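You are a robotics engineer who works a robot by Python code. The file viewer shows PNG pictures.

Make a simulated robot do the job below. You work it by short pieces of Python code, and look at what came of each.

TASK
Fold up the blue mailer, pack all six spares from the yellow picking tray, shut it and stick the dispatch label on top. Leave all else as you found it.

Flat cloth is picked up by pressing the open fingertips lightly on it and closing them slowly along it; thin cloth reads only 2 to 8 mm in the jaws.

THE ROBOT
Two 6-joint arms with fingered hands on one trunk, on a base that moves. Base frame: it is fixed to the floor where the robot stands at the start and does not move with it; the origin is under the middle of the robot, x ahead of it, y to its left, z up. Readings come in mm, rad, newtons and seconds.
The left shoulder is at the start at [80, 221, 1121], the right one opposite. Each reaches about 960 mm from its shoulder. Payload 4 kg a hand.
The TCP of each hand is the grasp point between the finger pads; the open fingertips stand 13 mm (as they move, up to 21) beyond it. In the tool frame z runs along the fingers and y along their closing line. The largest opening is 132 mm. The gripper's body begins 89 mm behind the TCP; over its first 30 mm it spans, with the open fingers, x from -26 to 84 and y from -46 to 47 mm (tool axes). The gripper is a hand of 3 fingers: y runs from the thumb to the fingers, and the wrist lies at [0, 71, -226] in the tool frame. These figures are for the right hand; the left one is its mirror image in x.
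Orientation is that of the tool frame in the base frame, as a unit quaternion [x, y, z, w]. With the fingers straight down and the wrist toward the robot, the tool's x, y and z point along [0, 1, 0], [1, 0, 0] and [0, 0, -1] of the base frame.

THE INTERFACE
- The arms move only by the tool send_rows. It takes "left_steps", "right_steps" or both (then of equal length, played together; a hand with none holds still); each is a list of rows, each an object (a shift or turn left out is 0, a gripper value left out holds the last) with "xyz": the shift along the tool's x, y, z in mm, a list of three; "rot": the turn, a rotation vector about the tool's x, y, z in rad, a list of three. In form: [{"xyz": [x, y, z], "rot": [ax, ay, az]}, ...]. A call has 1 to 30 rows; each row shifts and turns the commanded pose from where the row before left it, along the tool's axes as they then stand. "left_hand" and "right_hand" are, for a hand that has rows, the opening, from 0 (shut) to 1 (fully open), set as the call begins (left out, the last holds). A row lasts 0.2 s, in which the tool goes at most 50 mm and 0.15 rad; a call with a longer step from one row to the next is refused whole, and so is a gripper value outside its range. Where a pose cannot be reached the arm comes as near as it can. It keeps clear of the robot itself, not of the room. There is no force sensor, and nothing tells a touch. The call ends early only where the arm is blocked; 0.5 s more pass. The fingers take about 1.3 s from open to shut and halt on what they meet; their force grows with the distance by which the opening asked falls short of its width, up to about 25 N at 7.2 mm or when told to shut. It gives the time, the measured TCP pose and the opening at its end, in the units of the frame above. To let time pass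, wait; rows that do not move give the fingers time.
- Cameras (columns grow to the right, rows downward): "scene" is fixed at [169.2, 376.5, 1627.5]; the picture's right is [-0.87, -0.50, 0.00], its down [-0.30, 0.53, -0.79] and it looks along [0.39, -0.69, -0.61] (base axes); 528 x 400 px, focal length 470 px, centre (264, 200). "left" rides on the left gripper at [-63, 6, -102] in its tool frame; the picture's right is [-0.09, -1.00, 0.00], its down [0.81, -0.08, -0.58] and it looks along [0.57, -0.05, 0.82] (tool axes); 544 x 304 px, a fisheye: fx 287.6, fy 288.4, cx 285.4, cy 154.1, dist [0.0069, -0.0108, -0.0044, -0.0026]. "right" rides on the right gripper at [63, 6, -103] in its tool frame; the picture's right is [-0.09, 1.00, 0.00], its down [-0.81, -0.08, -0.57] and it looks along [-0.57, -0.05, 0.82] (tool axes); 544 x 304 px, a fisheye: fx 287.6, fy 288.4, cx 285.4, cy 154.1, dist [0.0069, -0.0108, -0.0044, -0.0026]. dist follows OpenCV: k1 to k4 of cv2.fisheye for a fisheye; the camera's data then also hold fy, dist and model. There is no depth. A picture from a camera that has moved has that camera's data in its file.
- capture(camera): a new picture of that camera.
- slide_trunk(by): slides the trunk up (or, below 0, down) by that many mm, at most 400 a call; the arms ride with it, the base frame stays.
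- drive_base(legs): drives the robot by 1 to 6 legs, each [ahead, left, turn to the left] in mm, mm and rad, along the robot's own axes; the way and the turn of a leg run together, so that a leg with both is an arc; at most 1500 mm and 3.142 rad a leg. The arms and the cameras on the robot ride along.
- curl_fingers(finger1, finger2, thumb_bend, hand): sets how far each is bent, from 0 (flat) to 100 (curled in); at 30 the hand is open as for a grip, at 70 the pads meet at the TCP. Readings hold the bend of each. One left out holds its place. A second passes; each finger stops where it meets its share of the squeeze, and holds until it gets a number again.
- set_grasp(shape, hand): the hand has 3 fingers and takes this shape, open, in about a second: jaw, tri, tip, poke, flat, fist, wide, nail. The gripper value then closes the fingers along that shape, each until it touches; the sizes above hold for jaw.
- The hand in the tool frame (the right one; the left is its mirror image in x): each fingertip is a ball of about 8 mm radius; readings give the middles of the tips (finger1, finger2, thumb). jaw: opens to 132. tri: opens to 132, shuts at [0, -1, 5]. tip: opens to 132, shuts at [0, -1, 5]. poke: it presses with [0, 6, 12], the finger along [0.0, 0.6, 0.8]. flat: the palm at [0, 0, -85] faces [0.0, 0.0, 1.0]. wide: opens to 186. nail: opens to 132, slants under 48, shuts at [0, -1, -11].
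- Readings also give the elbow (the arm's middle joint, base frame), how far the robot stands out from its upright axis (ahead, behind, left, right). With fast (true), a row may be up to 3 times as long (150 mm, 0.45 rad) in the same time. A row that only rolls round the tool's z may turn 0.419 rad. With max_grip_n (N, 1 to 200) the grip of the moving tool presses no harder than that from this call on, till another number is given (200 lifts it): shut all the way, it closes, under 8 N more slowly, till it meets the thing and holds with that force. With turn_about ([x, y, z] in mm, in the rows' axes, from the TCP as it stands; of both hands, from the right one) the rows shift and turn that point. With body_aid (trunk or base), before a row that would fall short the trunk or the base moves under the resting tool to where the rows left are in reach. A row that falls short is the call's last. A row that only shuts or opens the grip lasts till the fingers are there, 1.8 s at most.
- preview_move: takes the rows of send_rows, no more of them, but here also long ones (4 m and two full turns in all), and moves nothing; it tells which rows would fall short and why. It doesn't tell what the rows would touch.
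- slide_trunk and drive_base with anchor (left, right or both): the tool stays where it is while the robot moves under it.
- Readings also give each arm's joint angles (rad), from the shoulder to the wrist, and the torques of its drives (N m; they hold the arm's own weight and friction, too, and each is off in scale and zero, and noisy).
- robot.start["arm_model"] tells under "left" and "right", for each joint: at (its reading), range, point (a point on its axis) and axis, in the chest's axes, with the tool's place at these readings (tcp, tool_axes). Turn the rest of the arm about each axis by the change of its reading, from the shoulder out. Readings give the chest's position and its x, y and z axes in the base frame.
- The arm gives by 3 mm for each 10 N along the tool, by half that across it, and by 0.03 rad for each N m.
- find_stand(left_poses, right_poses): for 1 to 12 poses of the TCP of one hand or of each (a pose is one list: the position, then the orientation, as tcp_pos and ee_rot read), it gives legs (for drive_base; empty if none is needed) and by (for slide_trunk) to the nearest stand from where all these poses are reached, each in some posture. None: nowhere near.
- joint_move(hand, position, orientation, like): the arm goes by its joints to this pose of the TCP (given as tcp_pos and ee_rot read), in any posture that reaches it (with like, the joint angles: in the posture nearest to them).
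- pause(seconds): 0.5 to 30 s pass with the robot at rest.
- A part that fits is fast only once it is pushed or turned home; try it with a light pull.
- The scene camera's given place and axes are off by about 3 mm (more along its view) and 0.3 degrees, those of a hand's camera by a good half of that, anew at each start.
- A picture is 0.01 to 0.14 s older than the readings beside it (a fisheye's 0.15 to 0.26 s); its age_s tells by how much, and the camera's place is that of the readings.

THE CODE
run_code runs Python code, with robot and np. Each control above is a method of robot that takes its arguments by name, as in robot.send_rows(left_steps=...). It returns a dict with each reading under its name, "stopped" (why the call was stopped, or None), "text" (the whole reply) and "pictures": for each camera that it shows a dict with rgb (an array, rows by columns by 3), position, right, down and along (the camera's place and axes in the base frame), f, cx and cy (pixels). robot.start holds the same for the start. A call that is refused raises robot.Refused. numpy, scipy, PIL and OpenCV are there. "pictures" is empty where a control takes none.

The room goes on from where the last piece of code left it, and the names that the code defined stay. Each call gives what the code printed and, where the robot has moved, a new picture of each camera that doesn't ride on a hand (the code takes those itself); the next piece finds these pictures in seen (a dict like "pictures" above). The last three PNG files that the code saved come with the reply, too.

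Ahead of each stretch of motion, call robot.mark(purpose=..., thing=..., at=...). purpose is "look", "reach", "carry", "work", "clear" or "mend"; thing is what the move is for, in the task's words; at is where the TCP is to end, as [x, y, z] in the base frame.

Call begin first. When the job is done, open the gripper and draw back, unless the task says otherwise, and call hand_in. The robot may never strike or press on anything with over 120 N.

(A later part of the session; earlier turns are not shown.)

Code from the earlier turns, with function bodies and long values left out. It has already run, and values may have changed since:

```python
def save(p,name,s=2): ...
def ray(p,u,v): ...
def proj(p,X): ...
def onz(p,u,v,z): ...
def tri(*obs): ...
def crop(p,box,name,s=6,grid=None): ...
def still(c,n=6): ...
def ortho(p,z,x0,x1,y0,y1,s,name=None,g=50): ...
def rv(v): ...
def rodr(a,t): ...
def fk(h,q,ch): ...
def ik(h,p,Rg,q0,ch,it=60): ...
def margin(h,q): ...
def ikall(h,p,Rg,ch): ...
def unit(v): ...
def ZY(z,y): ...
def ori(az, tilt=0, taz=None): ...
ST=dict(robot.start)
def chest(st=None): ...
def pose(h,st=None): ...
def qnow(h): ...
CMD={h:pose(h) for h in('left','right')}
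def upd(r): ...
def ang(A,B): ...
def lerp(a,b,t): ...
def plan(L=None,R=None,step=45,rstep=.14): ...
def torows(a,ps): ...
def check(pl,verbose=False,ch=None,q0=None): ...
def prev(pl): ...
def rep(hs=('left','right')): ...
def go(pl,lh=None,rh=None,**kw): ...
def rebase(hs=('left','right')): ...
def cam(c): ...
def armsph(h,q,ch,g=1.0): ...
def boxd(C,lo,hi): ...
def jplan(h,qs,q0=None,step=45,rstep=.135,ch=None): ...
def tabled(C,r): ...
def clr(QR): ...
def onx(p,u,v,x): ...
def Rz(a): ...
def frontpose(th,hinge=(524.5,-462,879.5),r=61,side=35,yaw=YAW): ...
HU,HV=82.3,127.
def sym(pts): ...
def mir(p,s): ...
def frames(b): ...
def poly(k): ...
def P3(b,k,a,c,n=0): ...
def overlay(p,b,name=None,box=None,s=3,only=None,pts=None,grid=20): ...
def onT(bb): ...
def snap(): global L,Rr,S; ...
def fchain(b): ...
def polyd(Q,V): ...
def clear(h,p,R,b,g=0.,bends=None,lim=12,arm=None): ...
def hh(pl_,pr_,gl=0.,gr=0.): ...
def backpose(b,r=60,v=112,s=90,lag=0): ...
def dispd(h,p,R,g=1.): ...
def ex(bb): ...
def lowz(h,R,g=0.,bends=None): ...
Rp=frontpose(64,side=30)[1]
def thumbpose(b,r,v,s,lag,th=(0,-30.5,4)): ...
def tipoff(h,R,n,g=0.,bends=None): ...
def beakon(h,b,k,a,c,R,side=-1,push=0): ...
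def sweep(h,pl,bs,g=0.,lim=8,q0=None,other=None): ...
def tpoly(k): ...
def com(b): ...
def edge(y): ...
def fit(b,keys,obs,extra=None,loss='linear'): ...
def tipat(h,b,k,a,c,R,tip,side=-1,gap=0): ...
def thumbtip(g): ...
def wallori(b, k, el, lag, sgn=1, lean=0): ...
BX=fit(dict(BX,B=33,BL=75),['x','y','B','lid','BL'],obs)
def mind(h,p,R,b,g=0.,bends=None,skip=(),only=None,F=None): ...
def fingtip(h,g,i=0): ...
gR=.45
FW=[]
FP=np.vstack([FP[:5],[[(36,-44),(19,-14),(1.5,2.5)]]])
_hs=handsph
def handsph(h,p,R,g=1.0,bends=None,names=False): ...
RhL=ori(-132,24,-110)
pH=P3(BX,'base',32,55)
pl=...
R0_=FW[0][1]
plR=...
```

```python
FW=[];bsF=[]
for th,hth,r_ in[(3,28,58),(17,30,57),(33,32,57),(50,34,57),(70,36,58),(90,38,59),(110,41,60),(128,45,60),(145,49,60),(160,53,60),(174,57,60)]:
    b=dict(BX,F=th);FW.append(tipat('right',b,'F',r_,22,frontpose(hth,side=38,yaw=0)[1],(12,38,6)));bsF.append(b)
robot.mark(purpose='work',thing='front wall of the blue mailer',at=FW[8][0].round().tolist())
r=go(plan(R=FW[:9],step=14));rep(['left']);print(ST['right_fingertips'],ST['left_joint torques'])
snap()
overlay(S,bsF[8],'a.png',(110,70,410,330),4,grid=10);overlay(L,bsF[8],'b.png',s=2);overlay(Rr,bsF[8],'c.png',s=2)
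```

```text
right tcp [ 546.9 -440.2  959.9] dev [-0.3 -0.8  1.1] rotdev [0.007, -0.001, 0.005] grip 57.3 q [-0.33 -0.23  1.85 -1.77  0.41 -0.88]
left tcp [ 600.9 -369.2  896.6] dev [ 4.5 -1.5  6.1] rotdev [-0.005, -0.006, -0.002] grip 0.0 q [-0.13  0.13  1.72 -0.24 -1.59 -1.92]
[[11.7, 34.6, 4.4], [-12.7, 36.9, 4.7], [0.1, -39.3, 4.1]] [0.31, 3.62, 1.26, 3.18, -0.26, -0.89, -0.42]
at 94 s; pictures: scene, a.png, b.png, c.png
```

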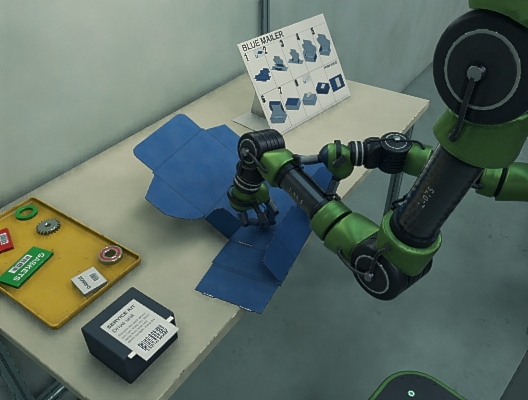

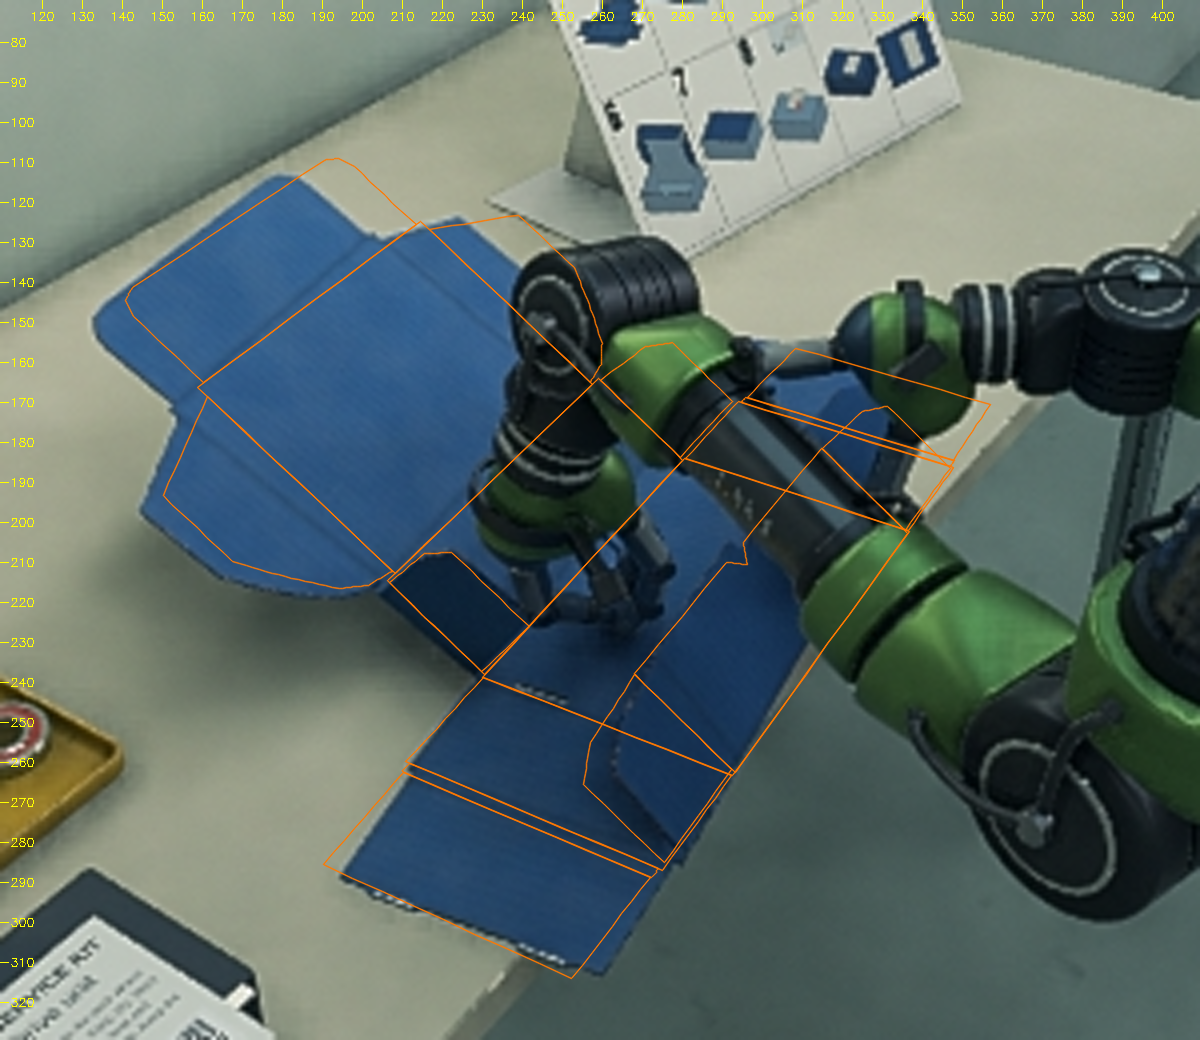

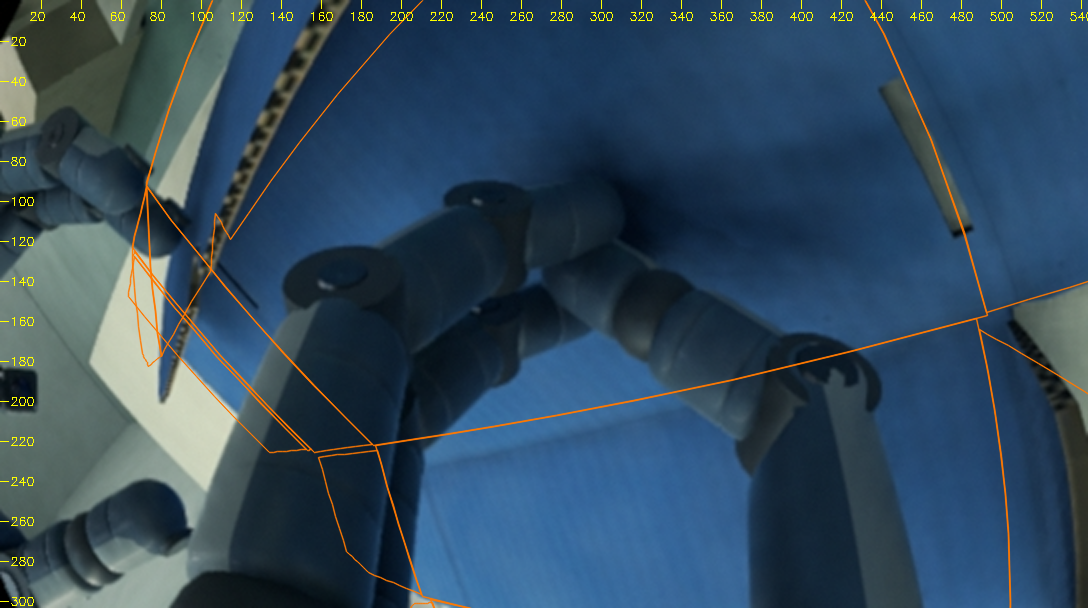

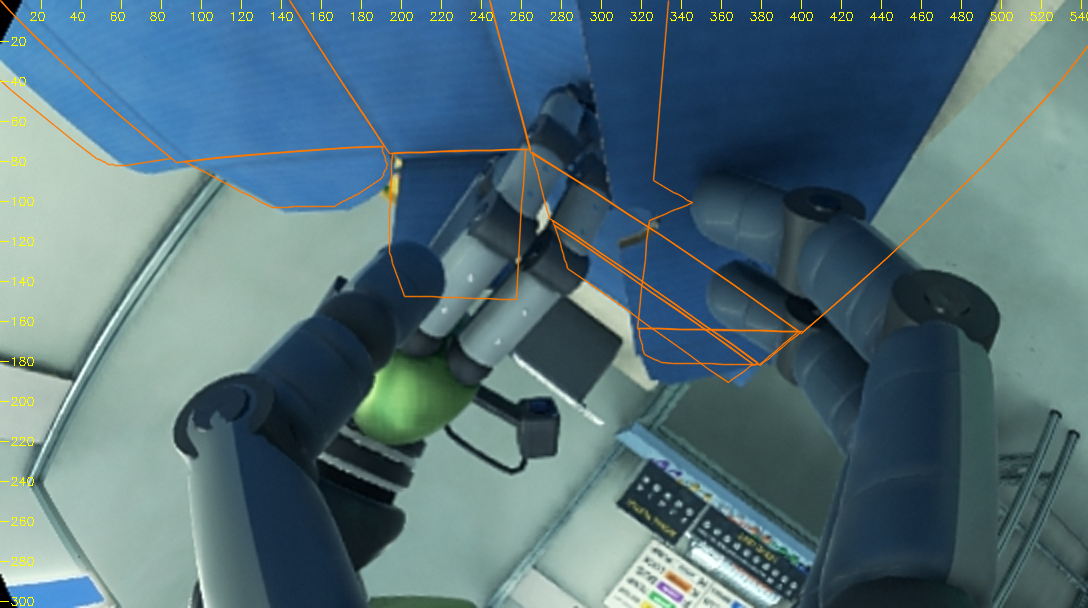

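```python
obs=[(S,'DR',73,122,224,123.7),(S,'lid',160,-114,204,128.5),(S,'lid',160,114,152,172),(S,'DL',73,-122,144.3,197),(S,'IL',77,-76,194,289),(S,'IL',77,76,260,313),(S,'FL',79,62,263,262),(S,'F',78.5,-124.3,268,238.5),(S,'base',44.5,121.5,244.5,243),(L,'base',62,121.5,479,117),(L,'base',27,121.5,446,40),(L,'FR',79,-62,81,200),(Rr,'B',79.5,117,197,78)]
BX=fit(dict(BX,F=135,yaw=5),['x','y','yaw','B','F'],obs)
p,R=pose('right');o,Rk=frames(BX)['F'];print([Rk.T@(p+R@np.array(t)-o) for t in ST['right_fingertips']])
p,R=pose('left');o,Rk=frames(BX)['base'];print([Rk.T@(p+R@np.array(t)-o) for t in ST['left_fingertips']])
for th in(150,160,170,176):print(th,clear('left',*pose('left'),dict(BX,F=th),0,lim=15))
overlay(S,BX,'a.png',(110,70,410,330),3,grid=10);overlay(L,BX,'b.png',s=2);overlay(Rr,BX,'c.png',s=2)
```

```text
{'x': 576.9, 'y': -422.5, 'yaw': 5.5, 'B': 34.2, 'F': 138.1} res [2.  2.4 1.  2.8 1.  1.2 3.3 3.8 0.9 2.5 2.1 1.7 1. ]
[array([ 54.12,  19.27, -13.63]), array([ 53.47,  -1.05, -27.33]), array([128.59,  15.39, -19.66])]
[array([21.39, 58.35,  9.94]), array([36.77, 40.93, 12.94]), array([30.59, 51.7 , 11.58])]
150 ['base:f1tip 1i', 'F:f1m 11i', 'table:f1tip 3']
160 ['base:f1tip 1i', 'F:f1m 8i', 'table:f1tip 3']
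170 ['base:f1tip 1i', 'F:f1d 11o', 'table:f1tip 3']
176 ['base:f1tip 1i', 'F:f1d 14o', 'table:f1tip 3']
at 94 s; pictures: a.png, b.png, c.png
```

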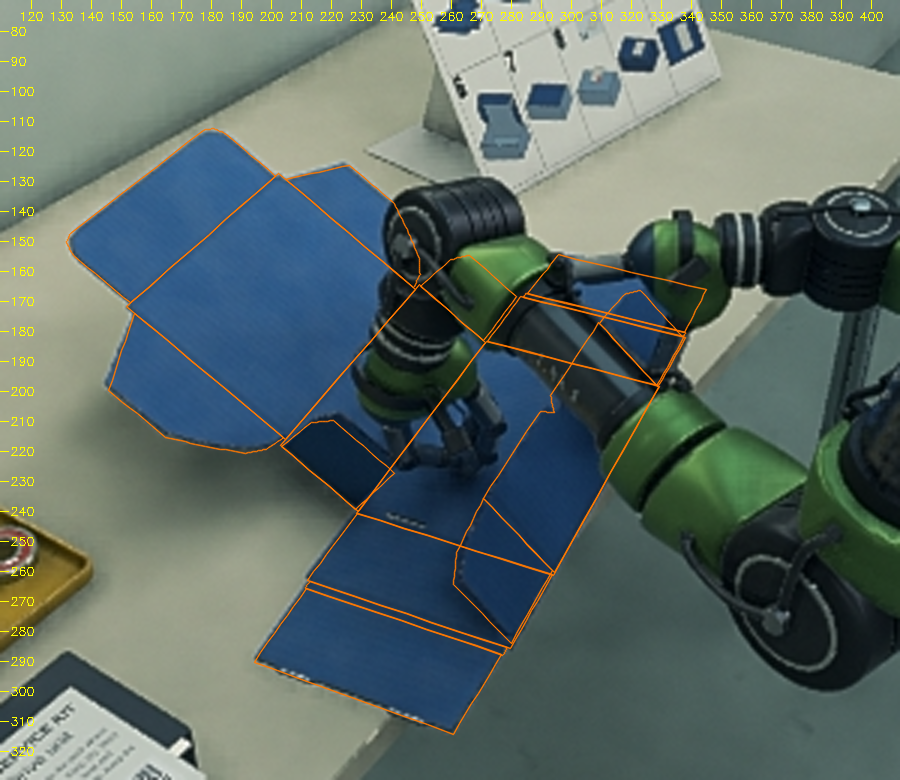

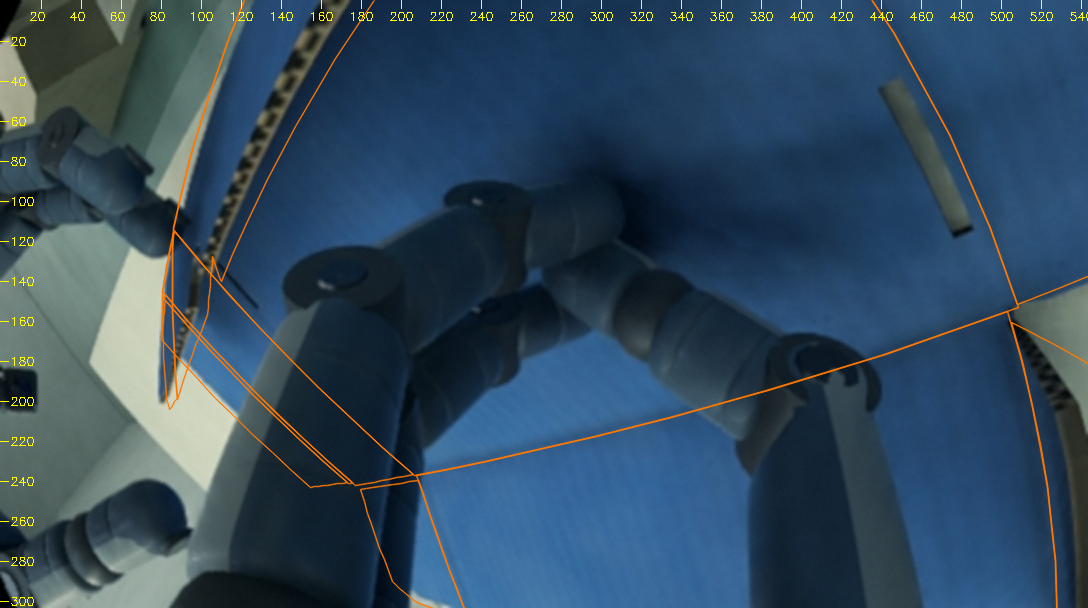

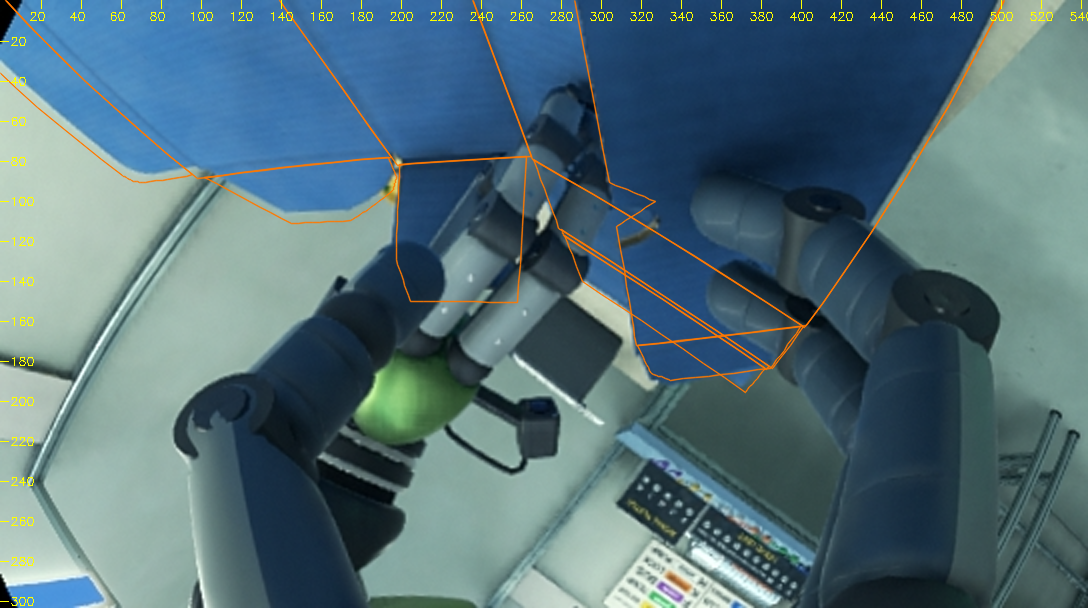

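```python
def fw(th,hth,gap=0): return tipat('right',dict(BX,F=th),'F',60,20,frontpose(hth,side=38,yaw=0)[1],(12,37,5),gap=gap)
W=[fw(150,51),fw(162,55),fw(174,58,1)]
sweep('right',W,[dict(BX,F=t) for t in(150,162,174)],gR,other=(pose('left'),0))
robot.mark(purpose='work',thing='front wall of the blue mailer',at=W[-1][0].round().tolist())
r=go(plan(R=W,step=8));rep(['left']);print(ST['right_fingertips'],ST['right_joint torques'])
snap();bb=dict(BX,F=174)
overlay(S,bb,'a.png',(110,70,410,330),3,grid=10);overlay(L,bb,'b.png',s=2);overlay(Rr,bb,'c.png',s=2)
```

```text
0 [ 566. -439.  953.] m0.77  ['F:f1tip -0o'] (38, 'f2p', 'thtip')
1 [ 575. -439.  941.] m0.81  ['F:f1tip -0o'] (35, 'f2p', 'thtip')
2 [ 581. -438.  928.] m0.80  ['base:f1tip 7i', 'F:f1tip 1o'] (37, 'f2m', 'thtip')
right tcp [ 574.6 -439.2  944.7] dev [-6.  -0.9 16.3] rotdev [0.018, 0.02, -0.0] grip 57.3 q [-0.31 -0.1   1.76 -2.14  0.5  -0.43]
left tcp [ 597.9 -369.6  897.4] dev [ 1.5 -1.9  6.9] rotdev [-0.007, -0.007, 0.001] grip 0.0 q [-0.13  0.13  1.71 -0.24 -1.58 -1.92]
[[11.8, 32.3, 2.3], [-12.7, 36.9, 4.7], [0.1, -39.3, 4.1]] [2.74, 1.22, -0.66, -9.48, -5.42, -1.02, -3.27]
at 97 s; pictures: scene, a.png, b.png, c.png
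```

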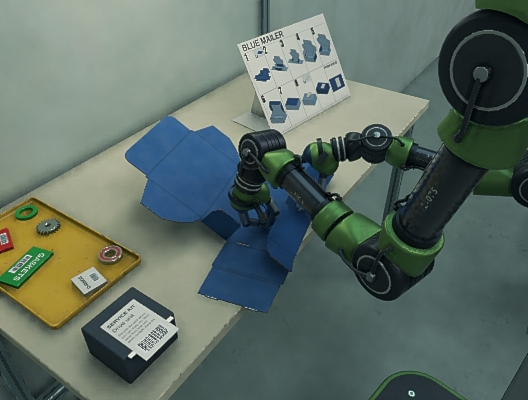

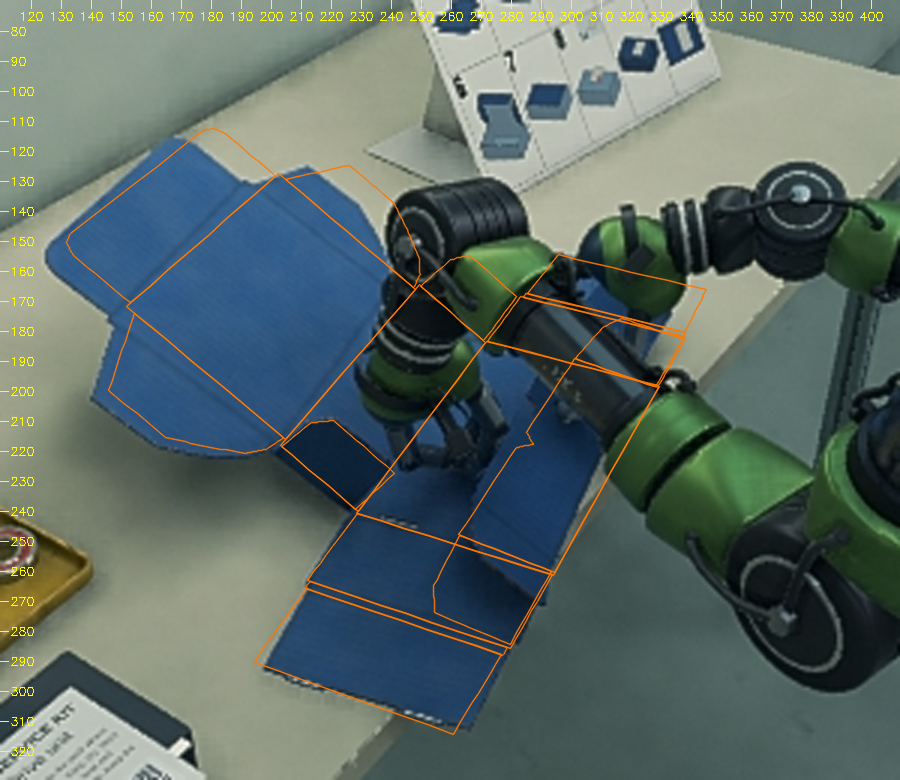

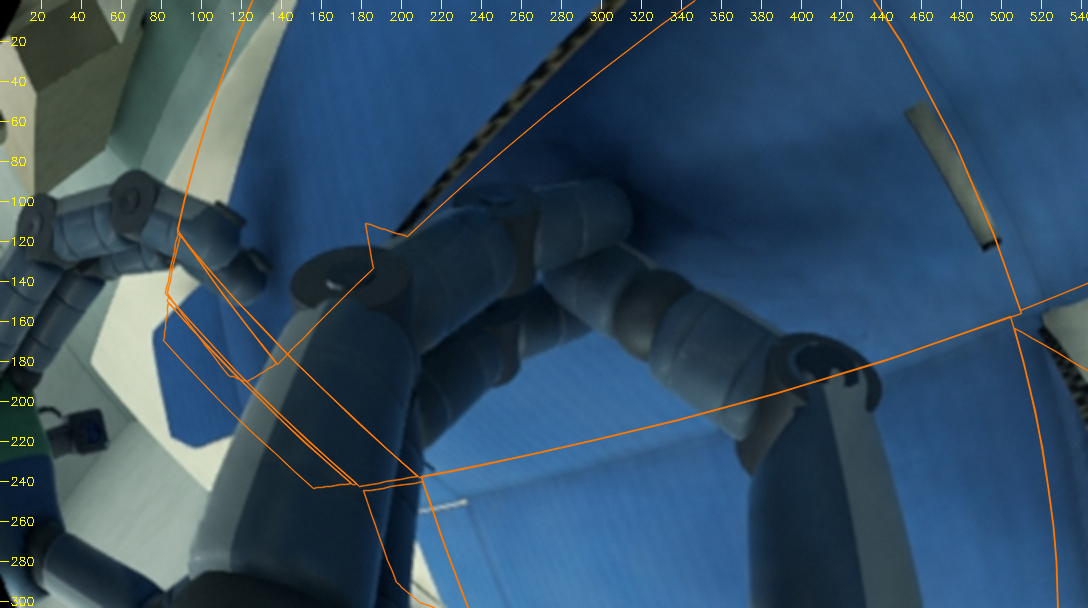

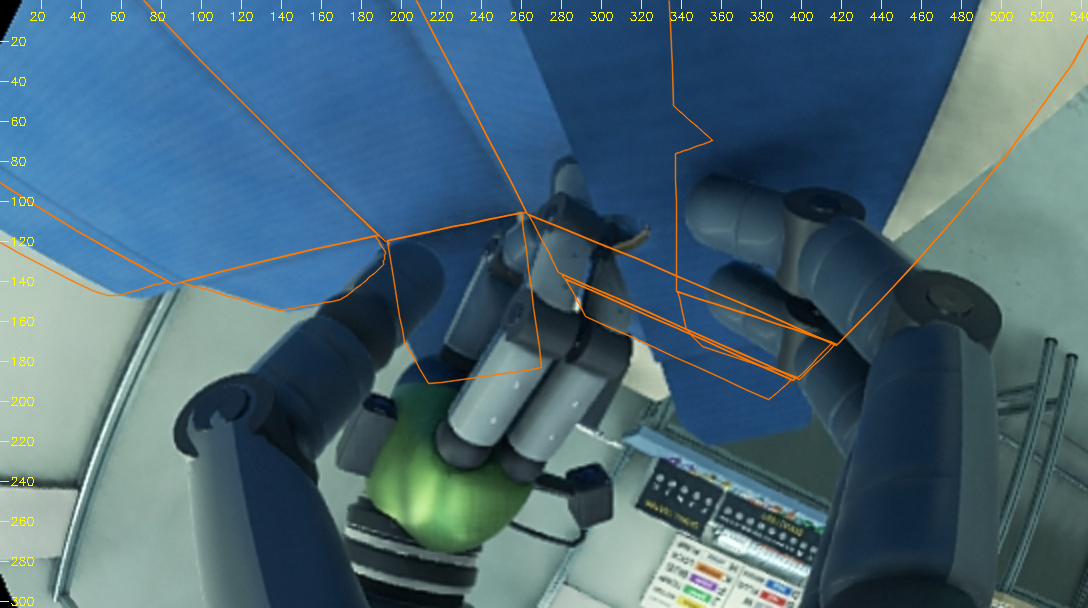

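```python
crop(S,(230,195,330,320),'a.png',9,10)
obs=[(S,'DR',73,122,211,124.7),(S,'lid',160,-114,193,130),(S,'lid',160,114,146,176),(S,'DL',73,-122,139.5,202),(S,'IL',77,-76,196.7,292.5),(S,'IL',77,76,266,313),(S,'FL',79,2.5,291,271),(S,'FL',79,62,271,257.5),(S,'base',44.5,121.5,243.5,243.5),(L,'base',62,121.5,494,123),(L,'base',27,121.5,457,52),(L,'FR',79,-62,85,218),(L,'FR',79,-2.5,76,168),(Rr,'FL',79,2.5,404,212),(Rr,'FL',79,62,350,222),(Rr,'F',68,0,322,112),(L,'base',HU,-HV,233,250)]
bb=fit(dict(BX,F=155,yaw=10,FL=-45,FR=-45),['x','y','yaw','B','F','FL','FR'],obs)
p,R=pose('right');o,Rk=frames(bb)['F'];print([Rk.T@(p+R@np.array(t)-o) for t in ST['right_fingertips']]);print(clear('left',*pose('left'),bb,0,lim=15))
overlay(L,bb,'b.png',s=2);overlay(Rr,bb,'c.png',s=2)
```

```text
{'x': 590.6, 'y': -421.4, 'yaw': 10.1, 'B': 34.6, 'F': 146.9, 'FL': -22.9, 'FR': -22.0} res [2.9 2.5 1.1 2.9 0.6 0.1 2.2 3.  1.9 3.  0.9 2.6 1.2 2.1 2.5 2.8 2.5]
[array([53.44, 17.99, -9.84]), array([ 52.72,  -4.2 , -21.44]), array([125.95,  18.82, -12.6 ])]
['base:f1tip 2i', 'F:f1m 1i', 'table:f1tip 4']
at 97 s; pictures: a.png, b.png, c.png
```

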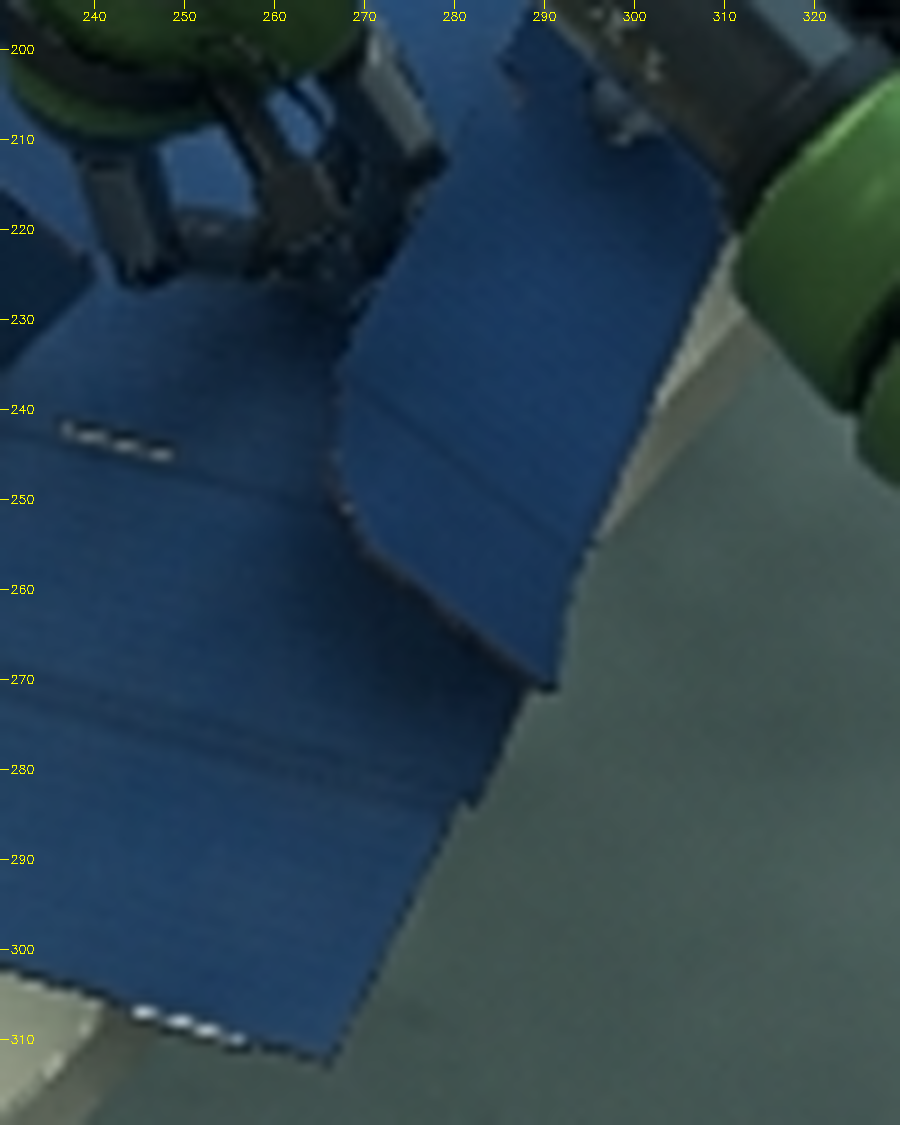

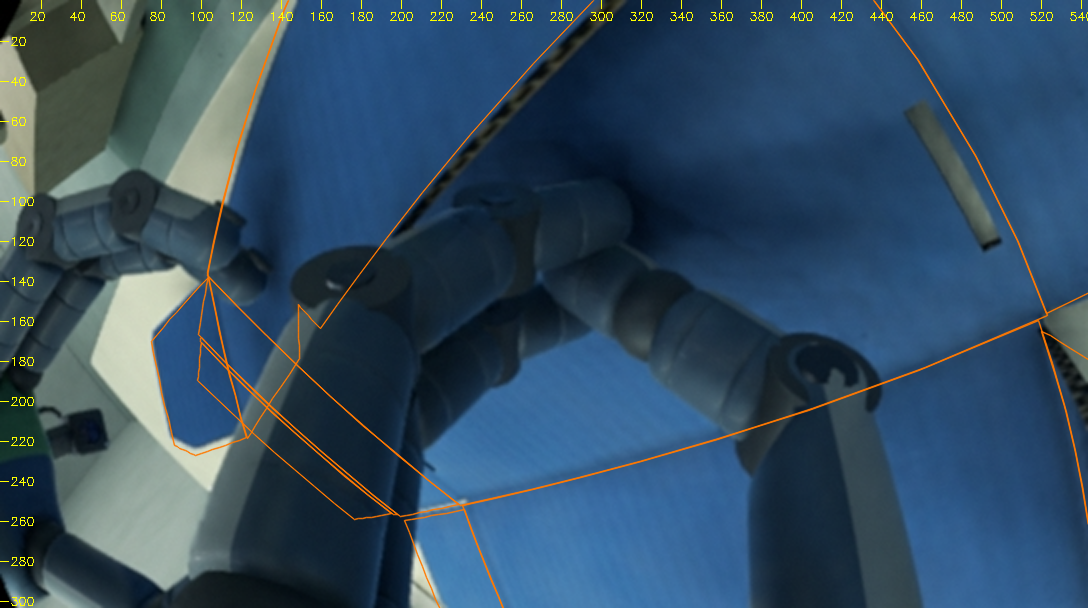

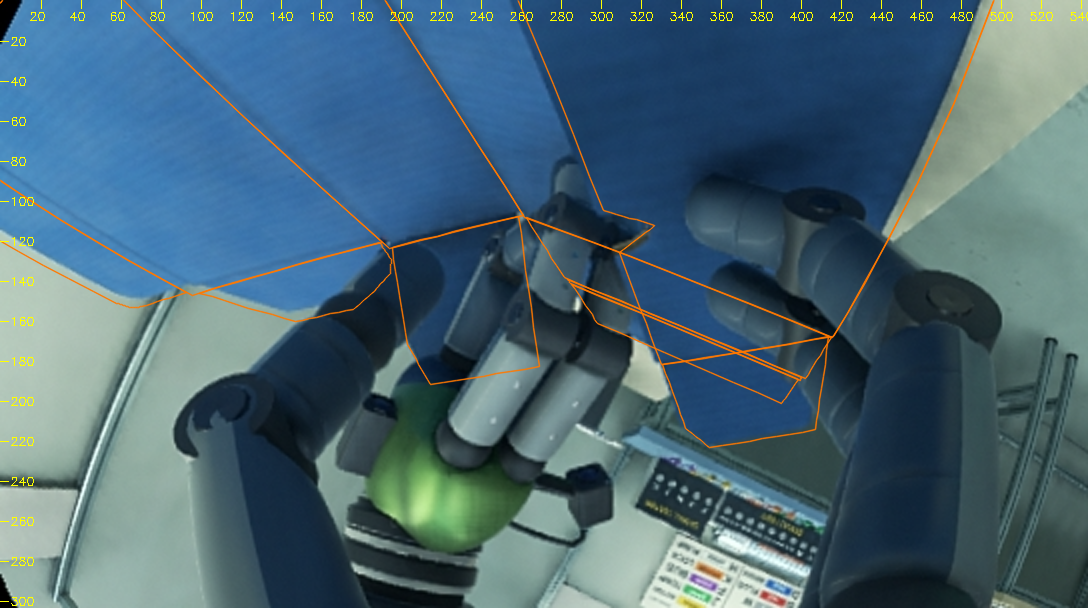

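```python
BX=dict(bb);p,R=pose('right')
r=go(plan(R=[(p+[0,0,-1],CMD['right'][1])],step=10));print(ST['right_joint torques'])
upd(robot.pause(seconds=12))
robot.mark(purpose='clear',thing='front wall of the blue mailer',at=fw(50,36)[0].round().tolist())
W=[fw(130,50),fw(110,44),fw(90,40),fw(70,37),fw(50,36)]
r=go(plan(R=W,step=18));upd(robot.pause(seconds=0.5));rep(['left'])
snap();bb=dict(BX,F=65,FL=0,FR=0)
overlay(S,bb,'a.png',(110,70,410,330),4,grid=10);overlay(L,bb,'b.png',s=2);overlay(Rr,bb,'c.png',s=2)
```

```text
right tcp [ 575.8 -442.7  950.4] dev [ 1.2 -3.5  6.7] rotdev [0.008, 0.004, 0.006] grip 66.0 q [-0.31 -0.12  1.79 -2.15  0.51 -0.45]
[-2.84, 3.77, -0.58, 1.02, -1.0, 0.53, -0.76]
right tcp [ 480.  -458.7  959.1] dev [-0.7 -1.6 -0.3] rotdev [0.001, -0.006, 0.005] grip 58.8 q [-0.28 -0.43  1.88 -1.    0.54 -1.75]
left tcp [ 599.1 -368.9  897.1] dev [ 2.7 -1.2  6.6] rotdev [0.003, -0.003, -0.003] grip 0.0 q [-0.13  0.13  1.72 -0.24 -1.59 -1.92]
at 114 s; pictures: scene, a.png, b.png, c.png
```

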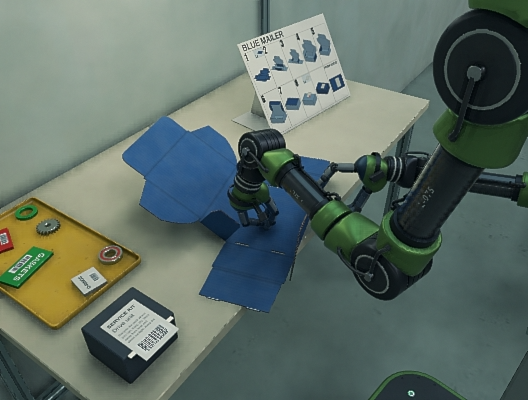

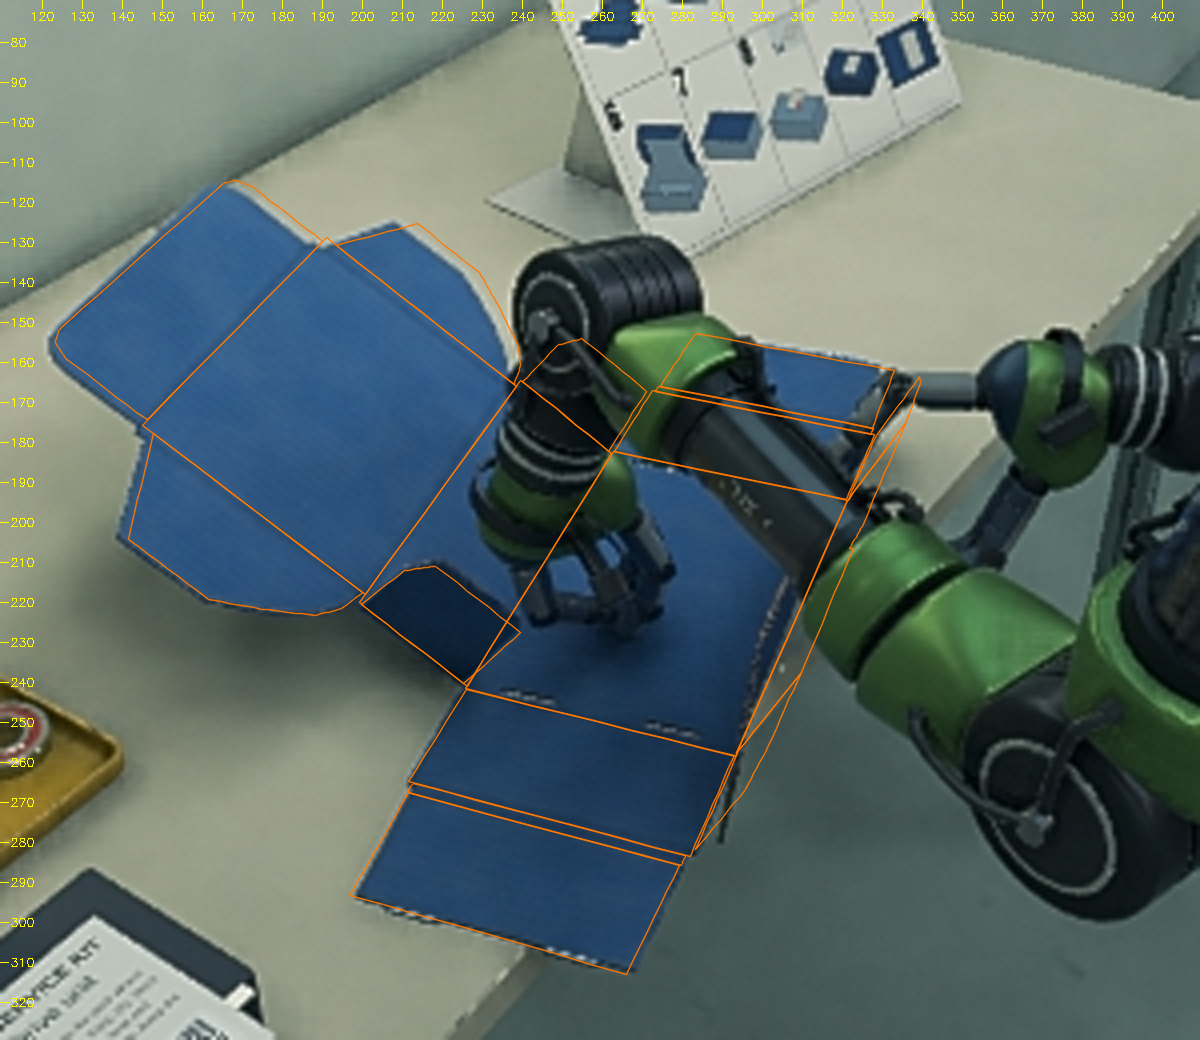

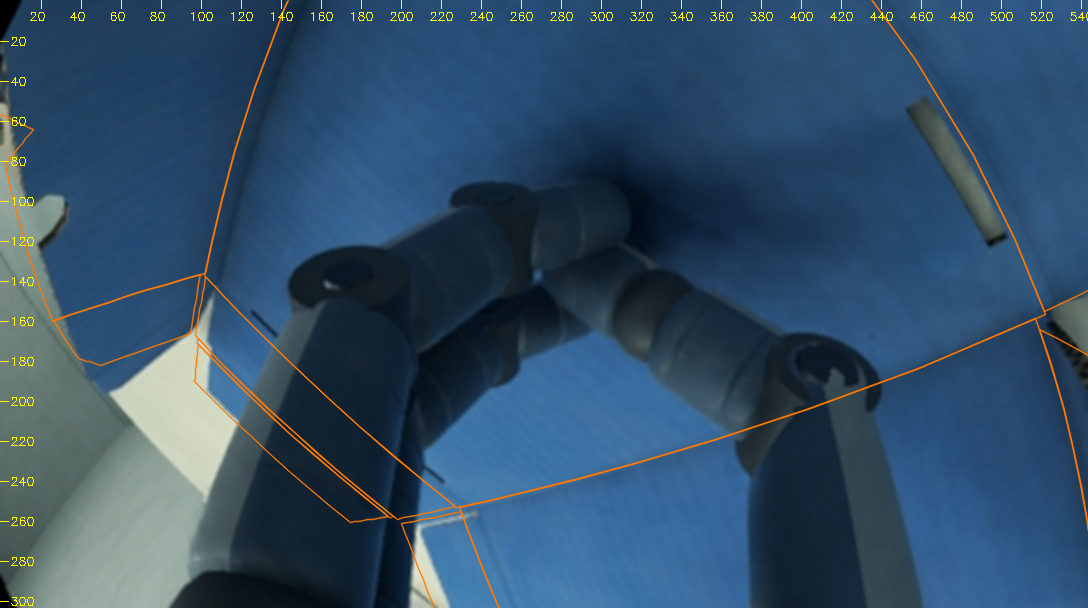

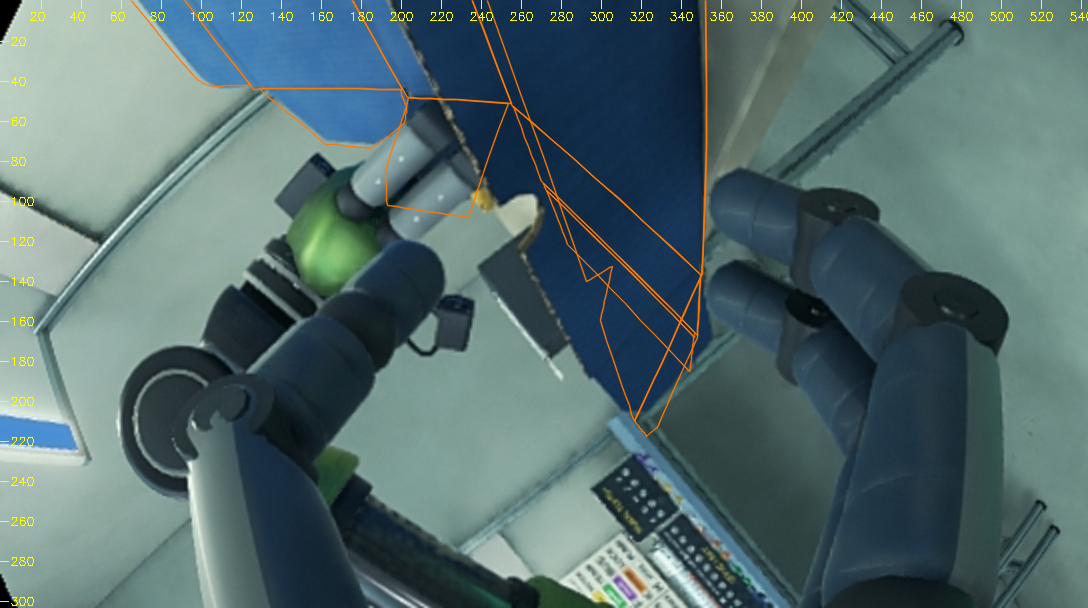

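```python
obs=[(S,'DR',73,122,208,125),(S,'lid',160,-114,189,130.5),(S,'lid',160,114,144.5,177),(S,'DL',73,-122,138.5,203.5),(S,'IL',77,-76,197.3,294),(S,'IL',77,76,268,312.3),(S,'FL',79,2.5,290,280),(S,'base',44.5,121.5,241.5,243.6),(S,'base',-44.5,121.5,277.5,252),(L,'base',62,121.5,497,120),(L,'base',27,121.5,458,51),(L,'F',68,0,32,103),(Rr,'F',68,0,269,105),(L,'base',HU,-HV,237,256),(L,'base',-HU,-HV,106,146),(L,'FR',79,-62,53,197),(Rr,'F',78.5,-124.3,295,188)]
BX=fit(dict(BX,F=85,FL=-5,FR=-5),['x','y','yaw','B','F','FL','FR'],obs)
overlay(S,BX,'a.png',(110,70,410,330),3,grid=10);overlay(L,BX,'b.png',s=2);overlay(Rr,BX,'c.png',s=2)
print(P3(BX,'IL',77,76),P3(BX,'IL',0,78),edge(-160),P3(BX,'base',HU,-HV))
```

```text
{'x': 594.3, 'y': -420.7, 'yaw': 11.8, 'B': 35.2, 'F': 83.6, 'FL': -8.2, 'FR': -9.8} res [2.1 2.  0.9 3.3 1.3 0.9 2.5 0.6 0.8 3.1 0.9 2.5 2.4 1.6 1.4 2.2 3.9]
[ 460.35 -150.86  882.8 ] [ 474.12 -226.64  882.8 ] 520.655 [ 700.82 -528.18  882.8 ]
at 114 s; pictures: a.png, b.png, c.png
```

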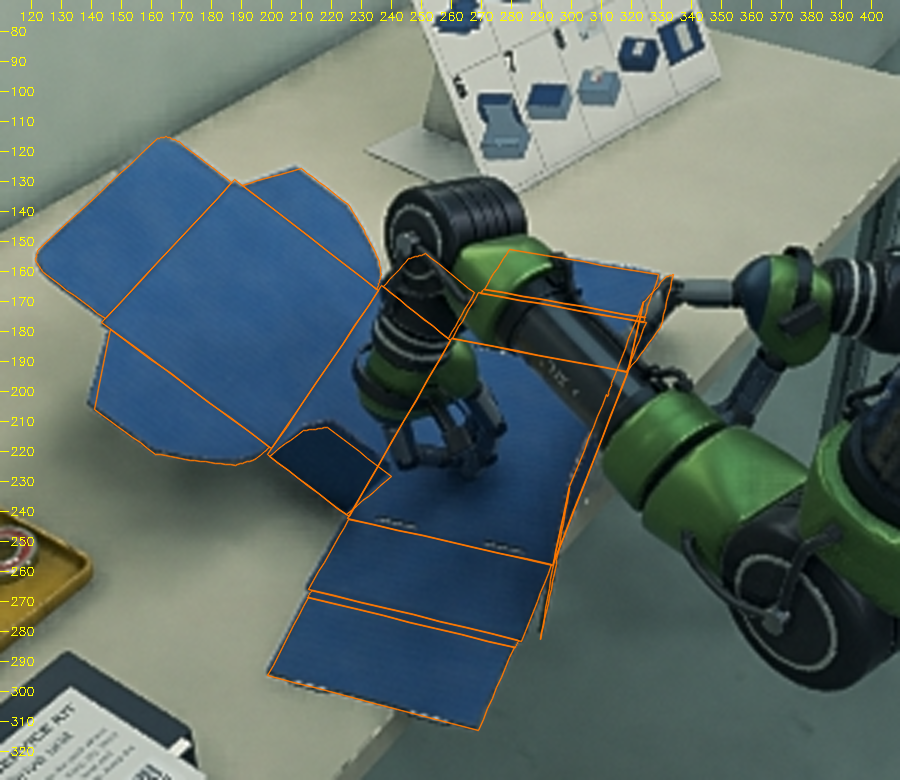

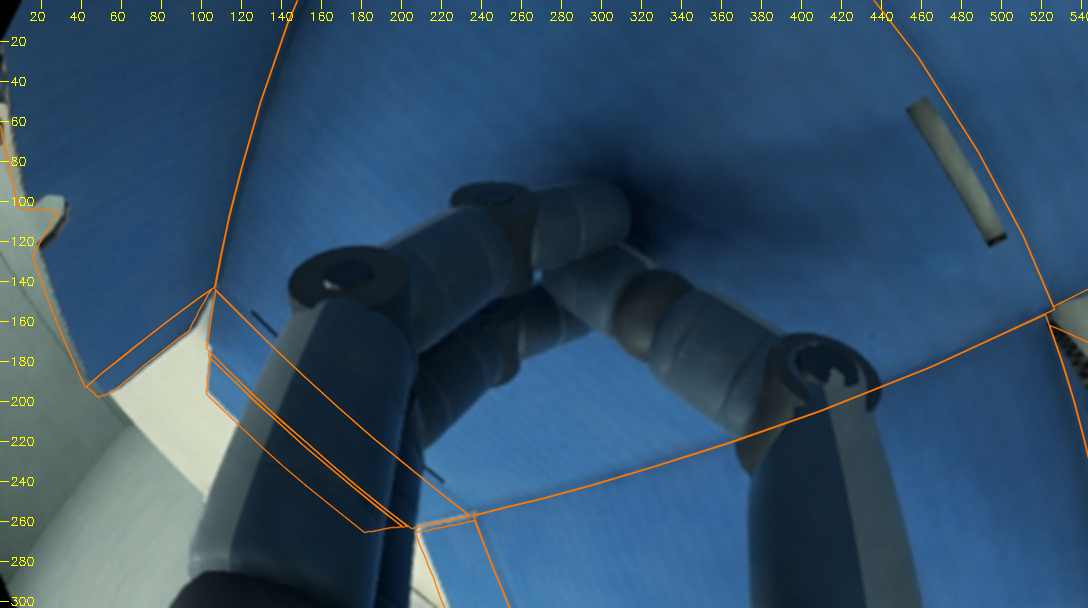

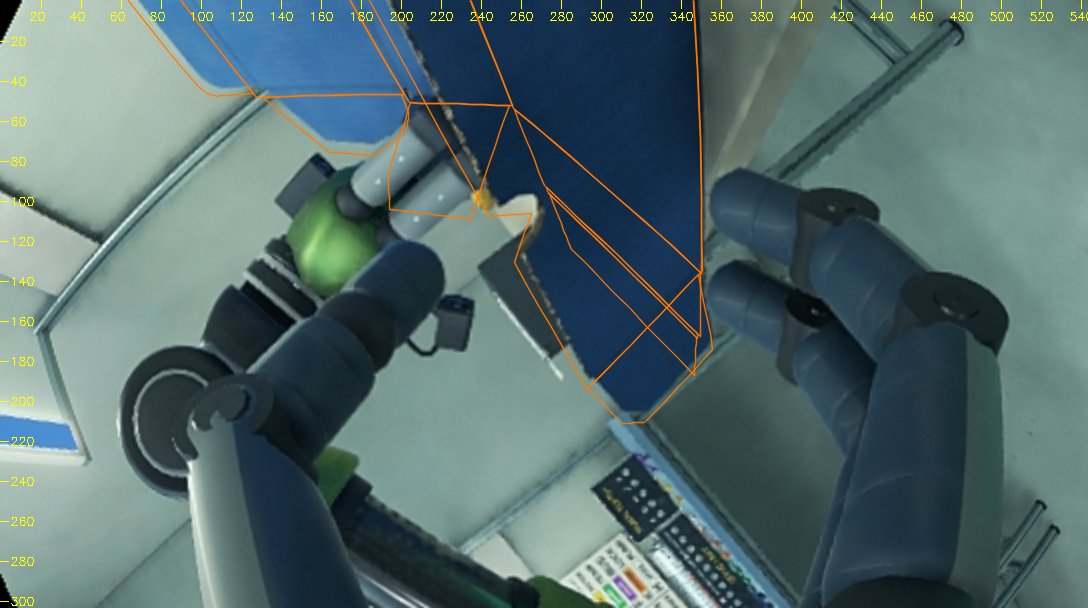

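```python
def Rb_(b): return Rz(np.radians(b['yaw']))
def pd(C,r,b,k,F=None):
    o,Rk=(F or frames(b))[k];Q=(C-o)@Rk;return np.hypot(polyd(Q[:,:2],poly(k)),Q[:,2])-r-1.2
BH=dict(BX,x=0,y=0,z=0,yaw=0,B=90,lid=-1,FL=0,FR=0,F=86);FH=frames(BH)
FE={e:frames(dict(BH,BR=e)) for e in(-15,0,15,30,45,60,80)}
res=[]
for th in(35,45,55,65,75):
 for side in(45,55,65,75):
  for dy in(-20,0,20):
   R=Rz(np.radians(dy))@frontpose(th,side=side,yaw=0)[1]
   for bf in(40,55,68):
    C,r,N=handsph('right',np.zeros(3),R,bends=[bf,bf,50],names=True);i=(C[:,2]-r).argmin()
    if not(N[i].startswith('f') and N[i][2:] in('tip','d')):continue
    for uf in(15,35,55):
     for vf in(-105,-90):
      p=np.array([uf,vf,1.2+r[i]])-C[i]
      bts=np.arange(10,72,2);ut=[(p+R@np.array([0,-fchain(b_)[2][0],fchain(b_)[2][1]])) for b_ in bts]
      j=np.argmin([abs(t[0]-92.5) for t in ut]);t=ut[j]
      if abs(t[0]-92.5)>2.5 or t[2]<35 or t[1]<-114:continue
      C2,r2,N2=handsph('right',p,R,bends=[bf,bf,bts[j]],names=True);m=np.array([n not in('thtip','thd') for n in N2])
      cb=min(pd(C2[m],r2[m],BH,k,FH).min() for k in('B','lid'));cd=pd(C2,r2,BH,'DR',FH).min();cf_=min(pd(C2,r2,BH,k,FH).min() for k in('F','FR'))
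      m2=np.array([not(n[0]=='f' and n[2:] in('tip','d','m')) for n in N2]);cz=(C2[m2,2]-r2[m2]).min()
      ce={e:round(pd(C2,r2,BH,'BR',FE[e]).min()) for e in FE}
      to=p+R@np.array([0,-fchain(5)[2][0],fchain(5)[2][1]]);lean=np.degrees(np.arctan2(to[0]-92,to[2]))
      if cb>0 and cz>5 and cd>-6 and max(ce.values())>-3: res.append((th,side,dy,bf,uf,vf,int(bts[j]),t.round().tolist(),round(cb),round(cd),round(cf_),round(cz),list(ce.values()),round(lean)))
print(len(res))
for x in sorted(res,key=lambda x:-(min(x[8],6)+min(x[9],6)+min(max(x[12]),6)+x[7][2]/6+(x[5]+105)/4+min(x[7][1]+114,15)/3))[:30]:print(x)
```

```text
25
(55, 45, 0, 68, 15, -90, 10, [91.0, -90.0, 82.0], 1, 8, 8, 10, [15, 15, 15, 15, 15, 14, 4], 1)
(65, 65, 0, 40, 35, -90, 68, [92.0, -85.0, 48.0], 9, 5, 59, 10, [2, -13, -18, -15, -9, -10, -11], 40)
(75, 55, -20, 40, 35, -90, 70, [94.0, -104.0, 36.0], 6, 7, 33, 22, [-7, -3, 4, -3, -4, -12, -10], 49)
(65, 65, 0, 40, 35, -105, 68, [92.0, -100.0, 48.0], 9, 12, 70, 10, [2, -4, -12, -7, -11, -12, -10], 40)
(55, 65, 0, 40, 35, -105, 62, [93.0, -100.0, 63.0], 7, -2, 61, 18, [6, 3, -5, -6, -11, -10, -11], 28)
(65, 55, 0, 40, 35, -105, 68, [93.0, -98.0, 47.0], 8, 0, 61, 28, [7, 2, 0, -1, -10, -12, -11], 40)
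(75, 55, -20, 40, 15, -90, 58, [92.0, -111.0, 41.0], 4, 6, 32, 22, [-11, -8, -3, 3, 1, 3, -3], 41)
(65, 55, 0, 55, 55, -105, 66, [94.0, -98.0, 38.0], 9, 4, 54, 18, [-2, 3, -8, -10, -9, -12, -11], 42)
(65, 65, 0, 40, 15, -105, 54, [93.0, -100.0, 58.0], 7, 2, 62, 10, [0, 2, -3, -8, -4, -9, -9], 32)
(75, 55, 0, 40, 15, -105, 60, [91.0, -98.0, 40.0], 9, 4, 68, 22, [-3, 2, -2, -4, -9, -11, -11], 45)
(45, 65, 0, 40, 55, -105, 70, [93.0, -100.0, 63.0], 5, -3, 61, 16, [6, 4, -7, -11, -10, -12, -9], 25)
(65, 55, 0, 40, 35, -90, 68, [93.0, -83.0, 47.0], 8, -6, 51, 28, [8, -10, -7, -7, -6, -10, -12], 40)
(65, 65, -20, 40, 35, -90, 66, [94.0, -106.0, 49.0], 4, 3, 12, 10, [-6, -3, 1, -5, -8, -8, -12], 36)
(65, 65, 0, 40, 15, -90, 54, [93.0, -85.0, 58.0], 5, -6, 49, 10, [0, 1, -10, -15, -9, -11, -9], 32)
(65, 55, -20, 55, 55, -105, 66, [94.0, -112.0, 38.0], 4, 6, 14, 18, [-11, -7, -1, 1, -5, -8, -11], 39)
(65, 65, -20, 40, 15, -90, 52, [93.0, -113.0, 59.0], 3, 0, 15, 10, [-8, -7, -2, 1, 1, 1, 1], 27)
(75, 55, 0, 55, 15, -105, 44, [93.0, -98.0, 40.0], 1, 4, 57, 16, [-11, -12, -8, -3, -3, 1, -1], 36)
(55, 45, 0, 68, 15, -105, 10, [91.0, -105.0, 82.0], 1, -4, 12, 10, [3, 3, 3, 3, 3, 3, -1], 1)
(75, 55, 0, 40, 15, -90, 60, [91.0, -83.0, 40.0], 8, -6, 59, 22, [-2, 1, -12, -10, -6, -9, -11], 45)
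(75, 45, -20, 40, 15, -90, 58, [93.0, -109.0, 39.0], 4, -4, 46, 31, [-7, -3, 0, 4, 4, 4, -4], 41)
(65, 55, 0, 55, 55, -90, 66, [94.0, -83.0, 38.0], 9, -5, 44, 18, [-1, -8, -11, -16, -11, -11, -11], 42)
(65, 55, -20, 55, 55, -90, 66, [94.0, -97.0, 38.0], 1, -2, 7, 18, [-8, -8, -4, 0, -8, -8, -11], 39)
(65, 55, 0, 55, 35, -105, 54, [92.0, -98.0, 46.0], 2, -3, 48, 18, [-4, -3, 1, -5, -4, -8, -9], 34)
(55, 55, -20, 55, 55, -105, 62, [94.0, -112.0, 48.0], 1, -5, 1, 13, [-10, -6, -2, 1, -2, -2, -10], 28)
(65, 45, -20, 55, 55, -105, 68, [92.0, -109.0, 36.0], 1, -4, 25, 25, [-7, -3, 0, 1, 1, -1, -11], 39)
at 114 s; pictures: none, as the robot has not moved
```

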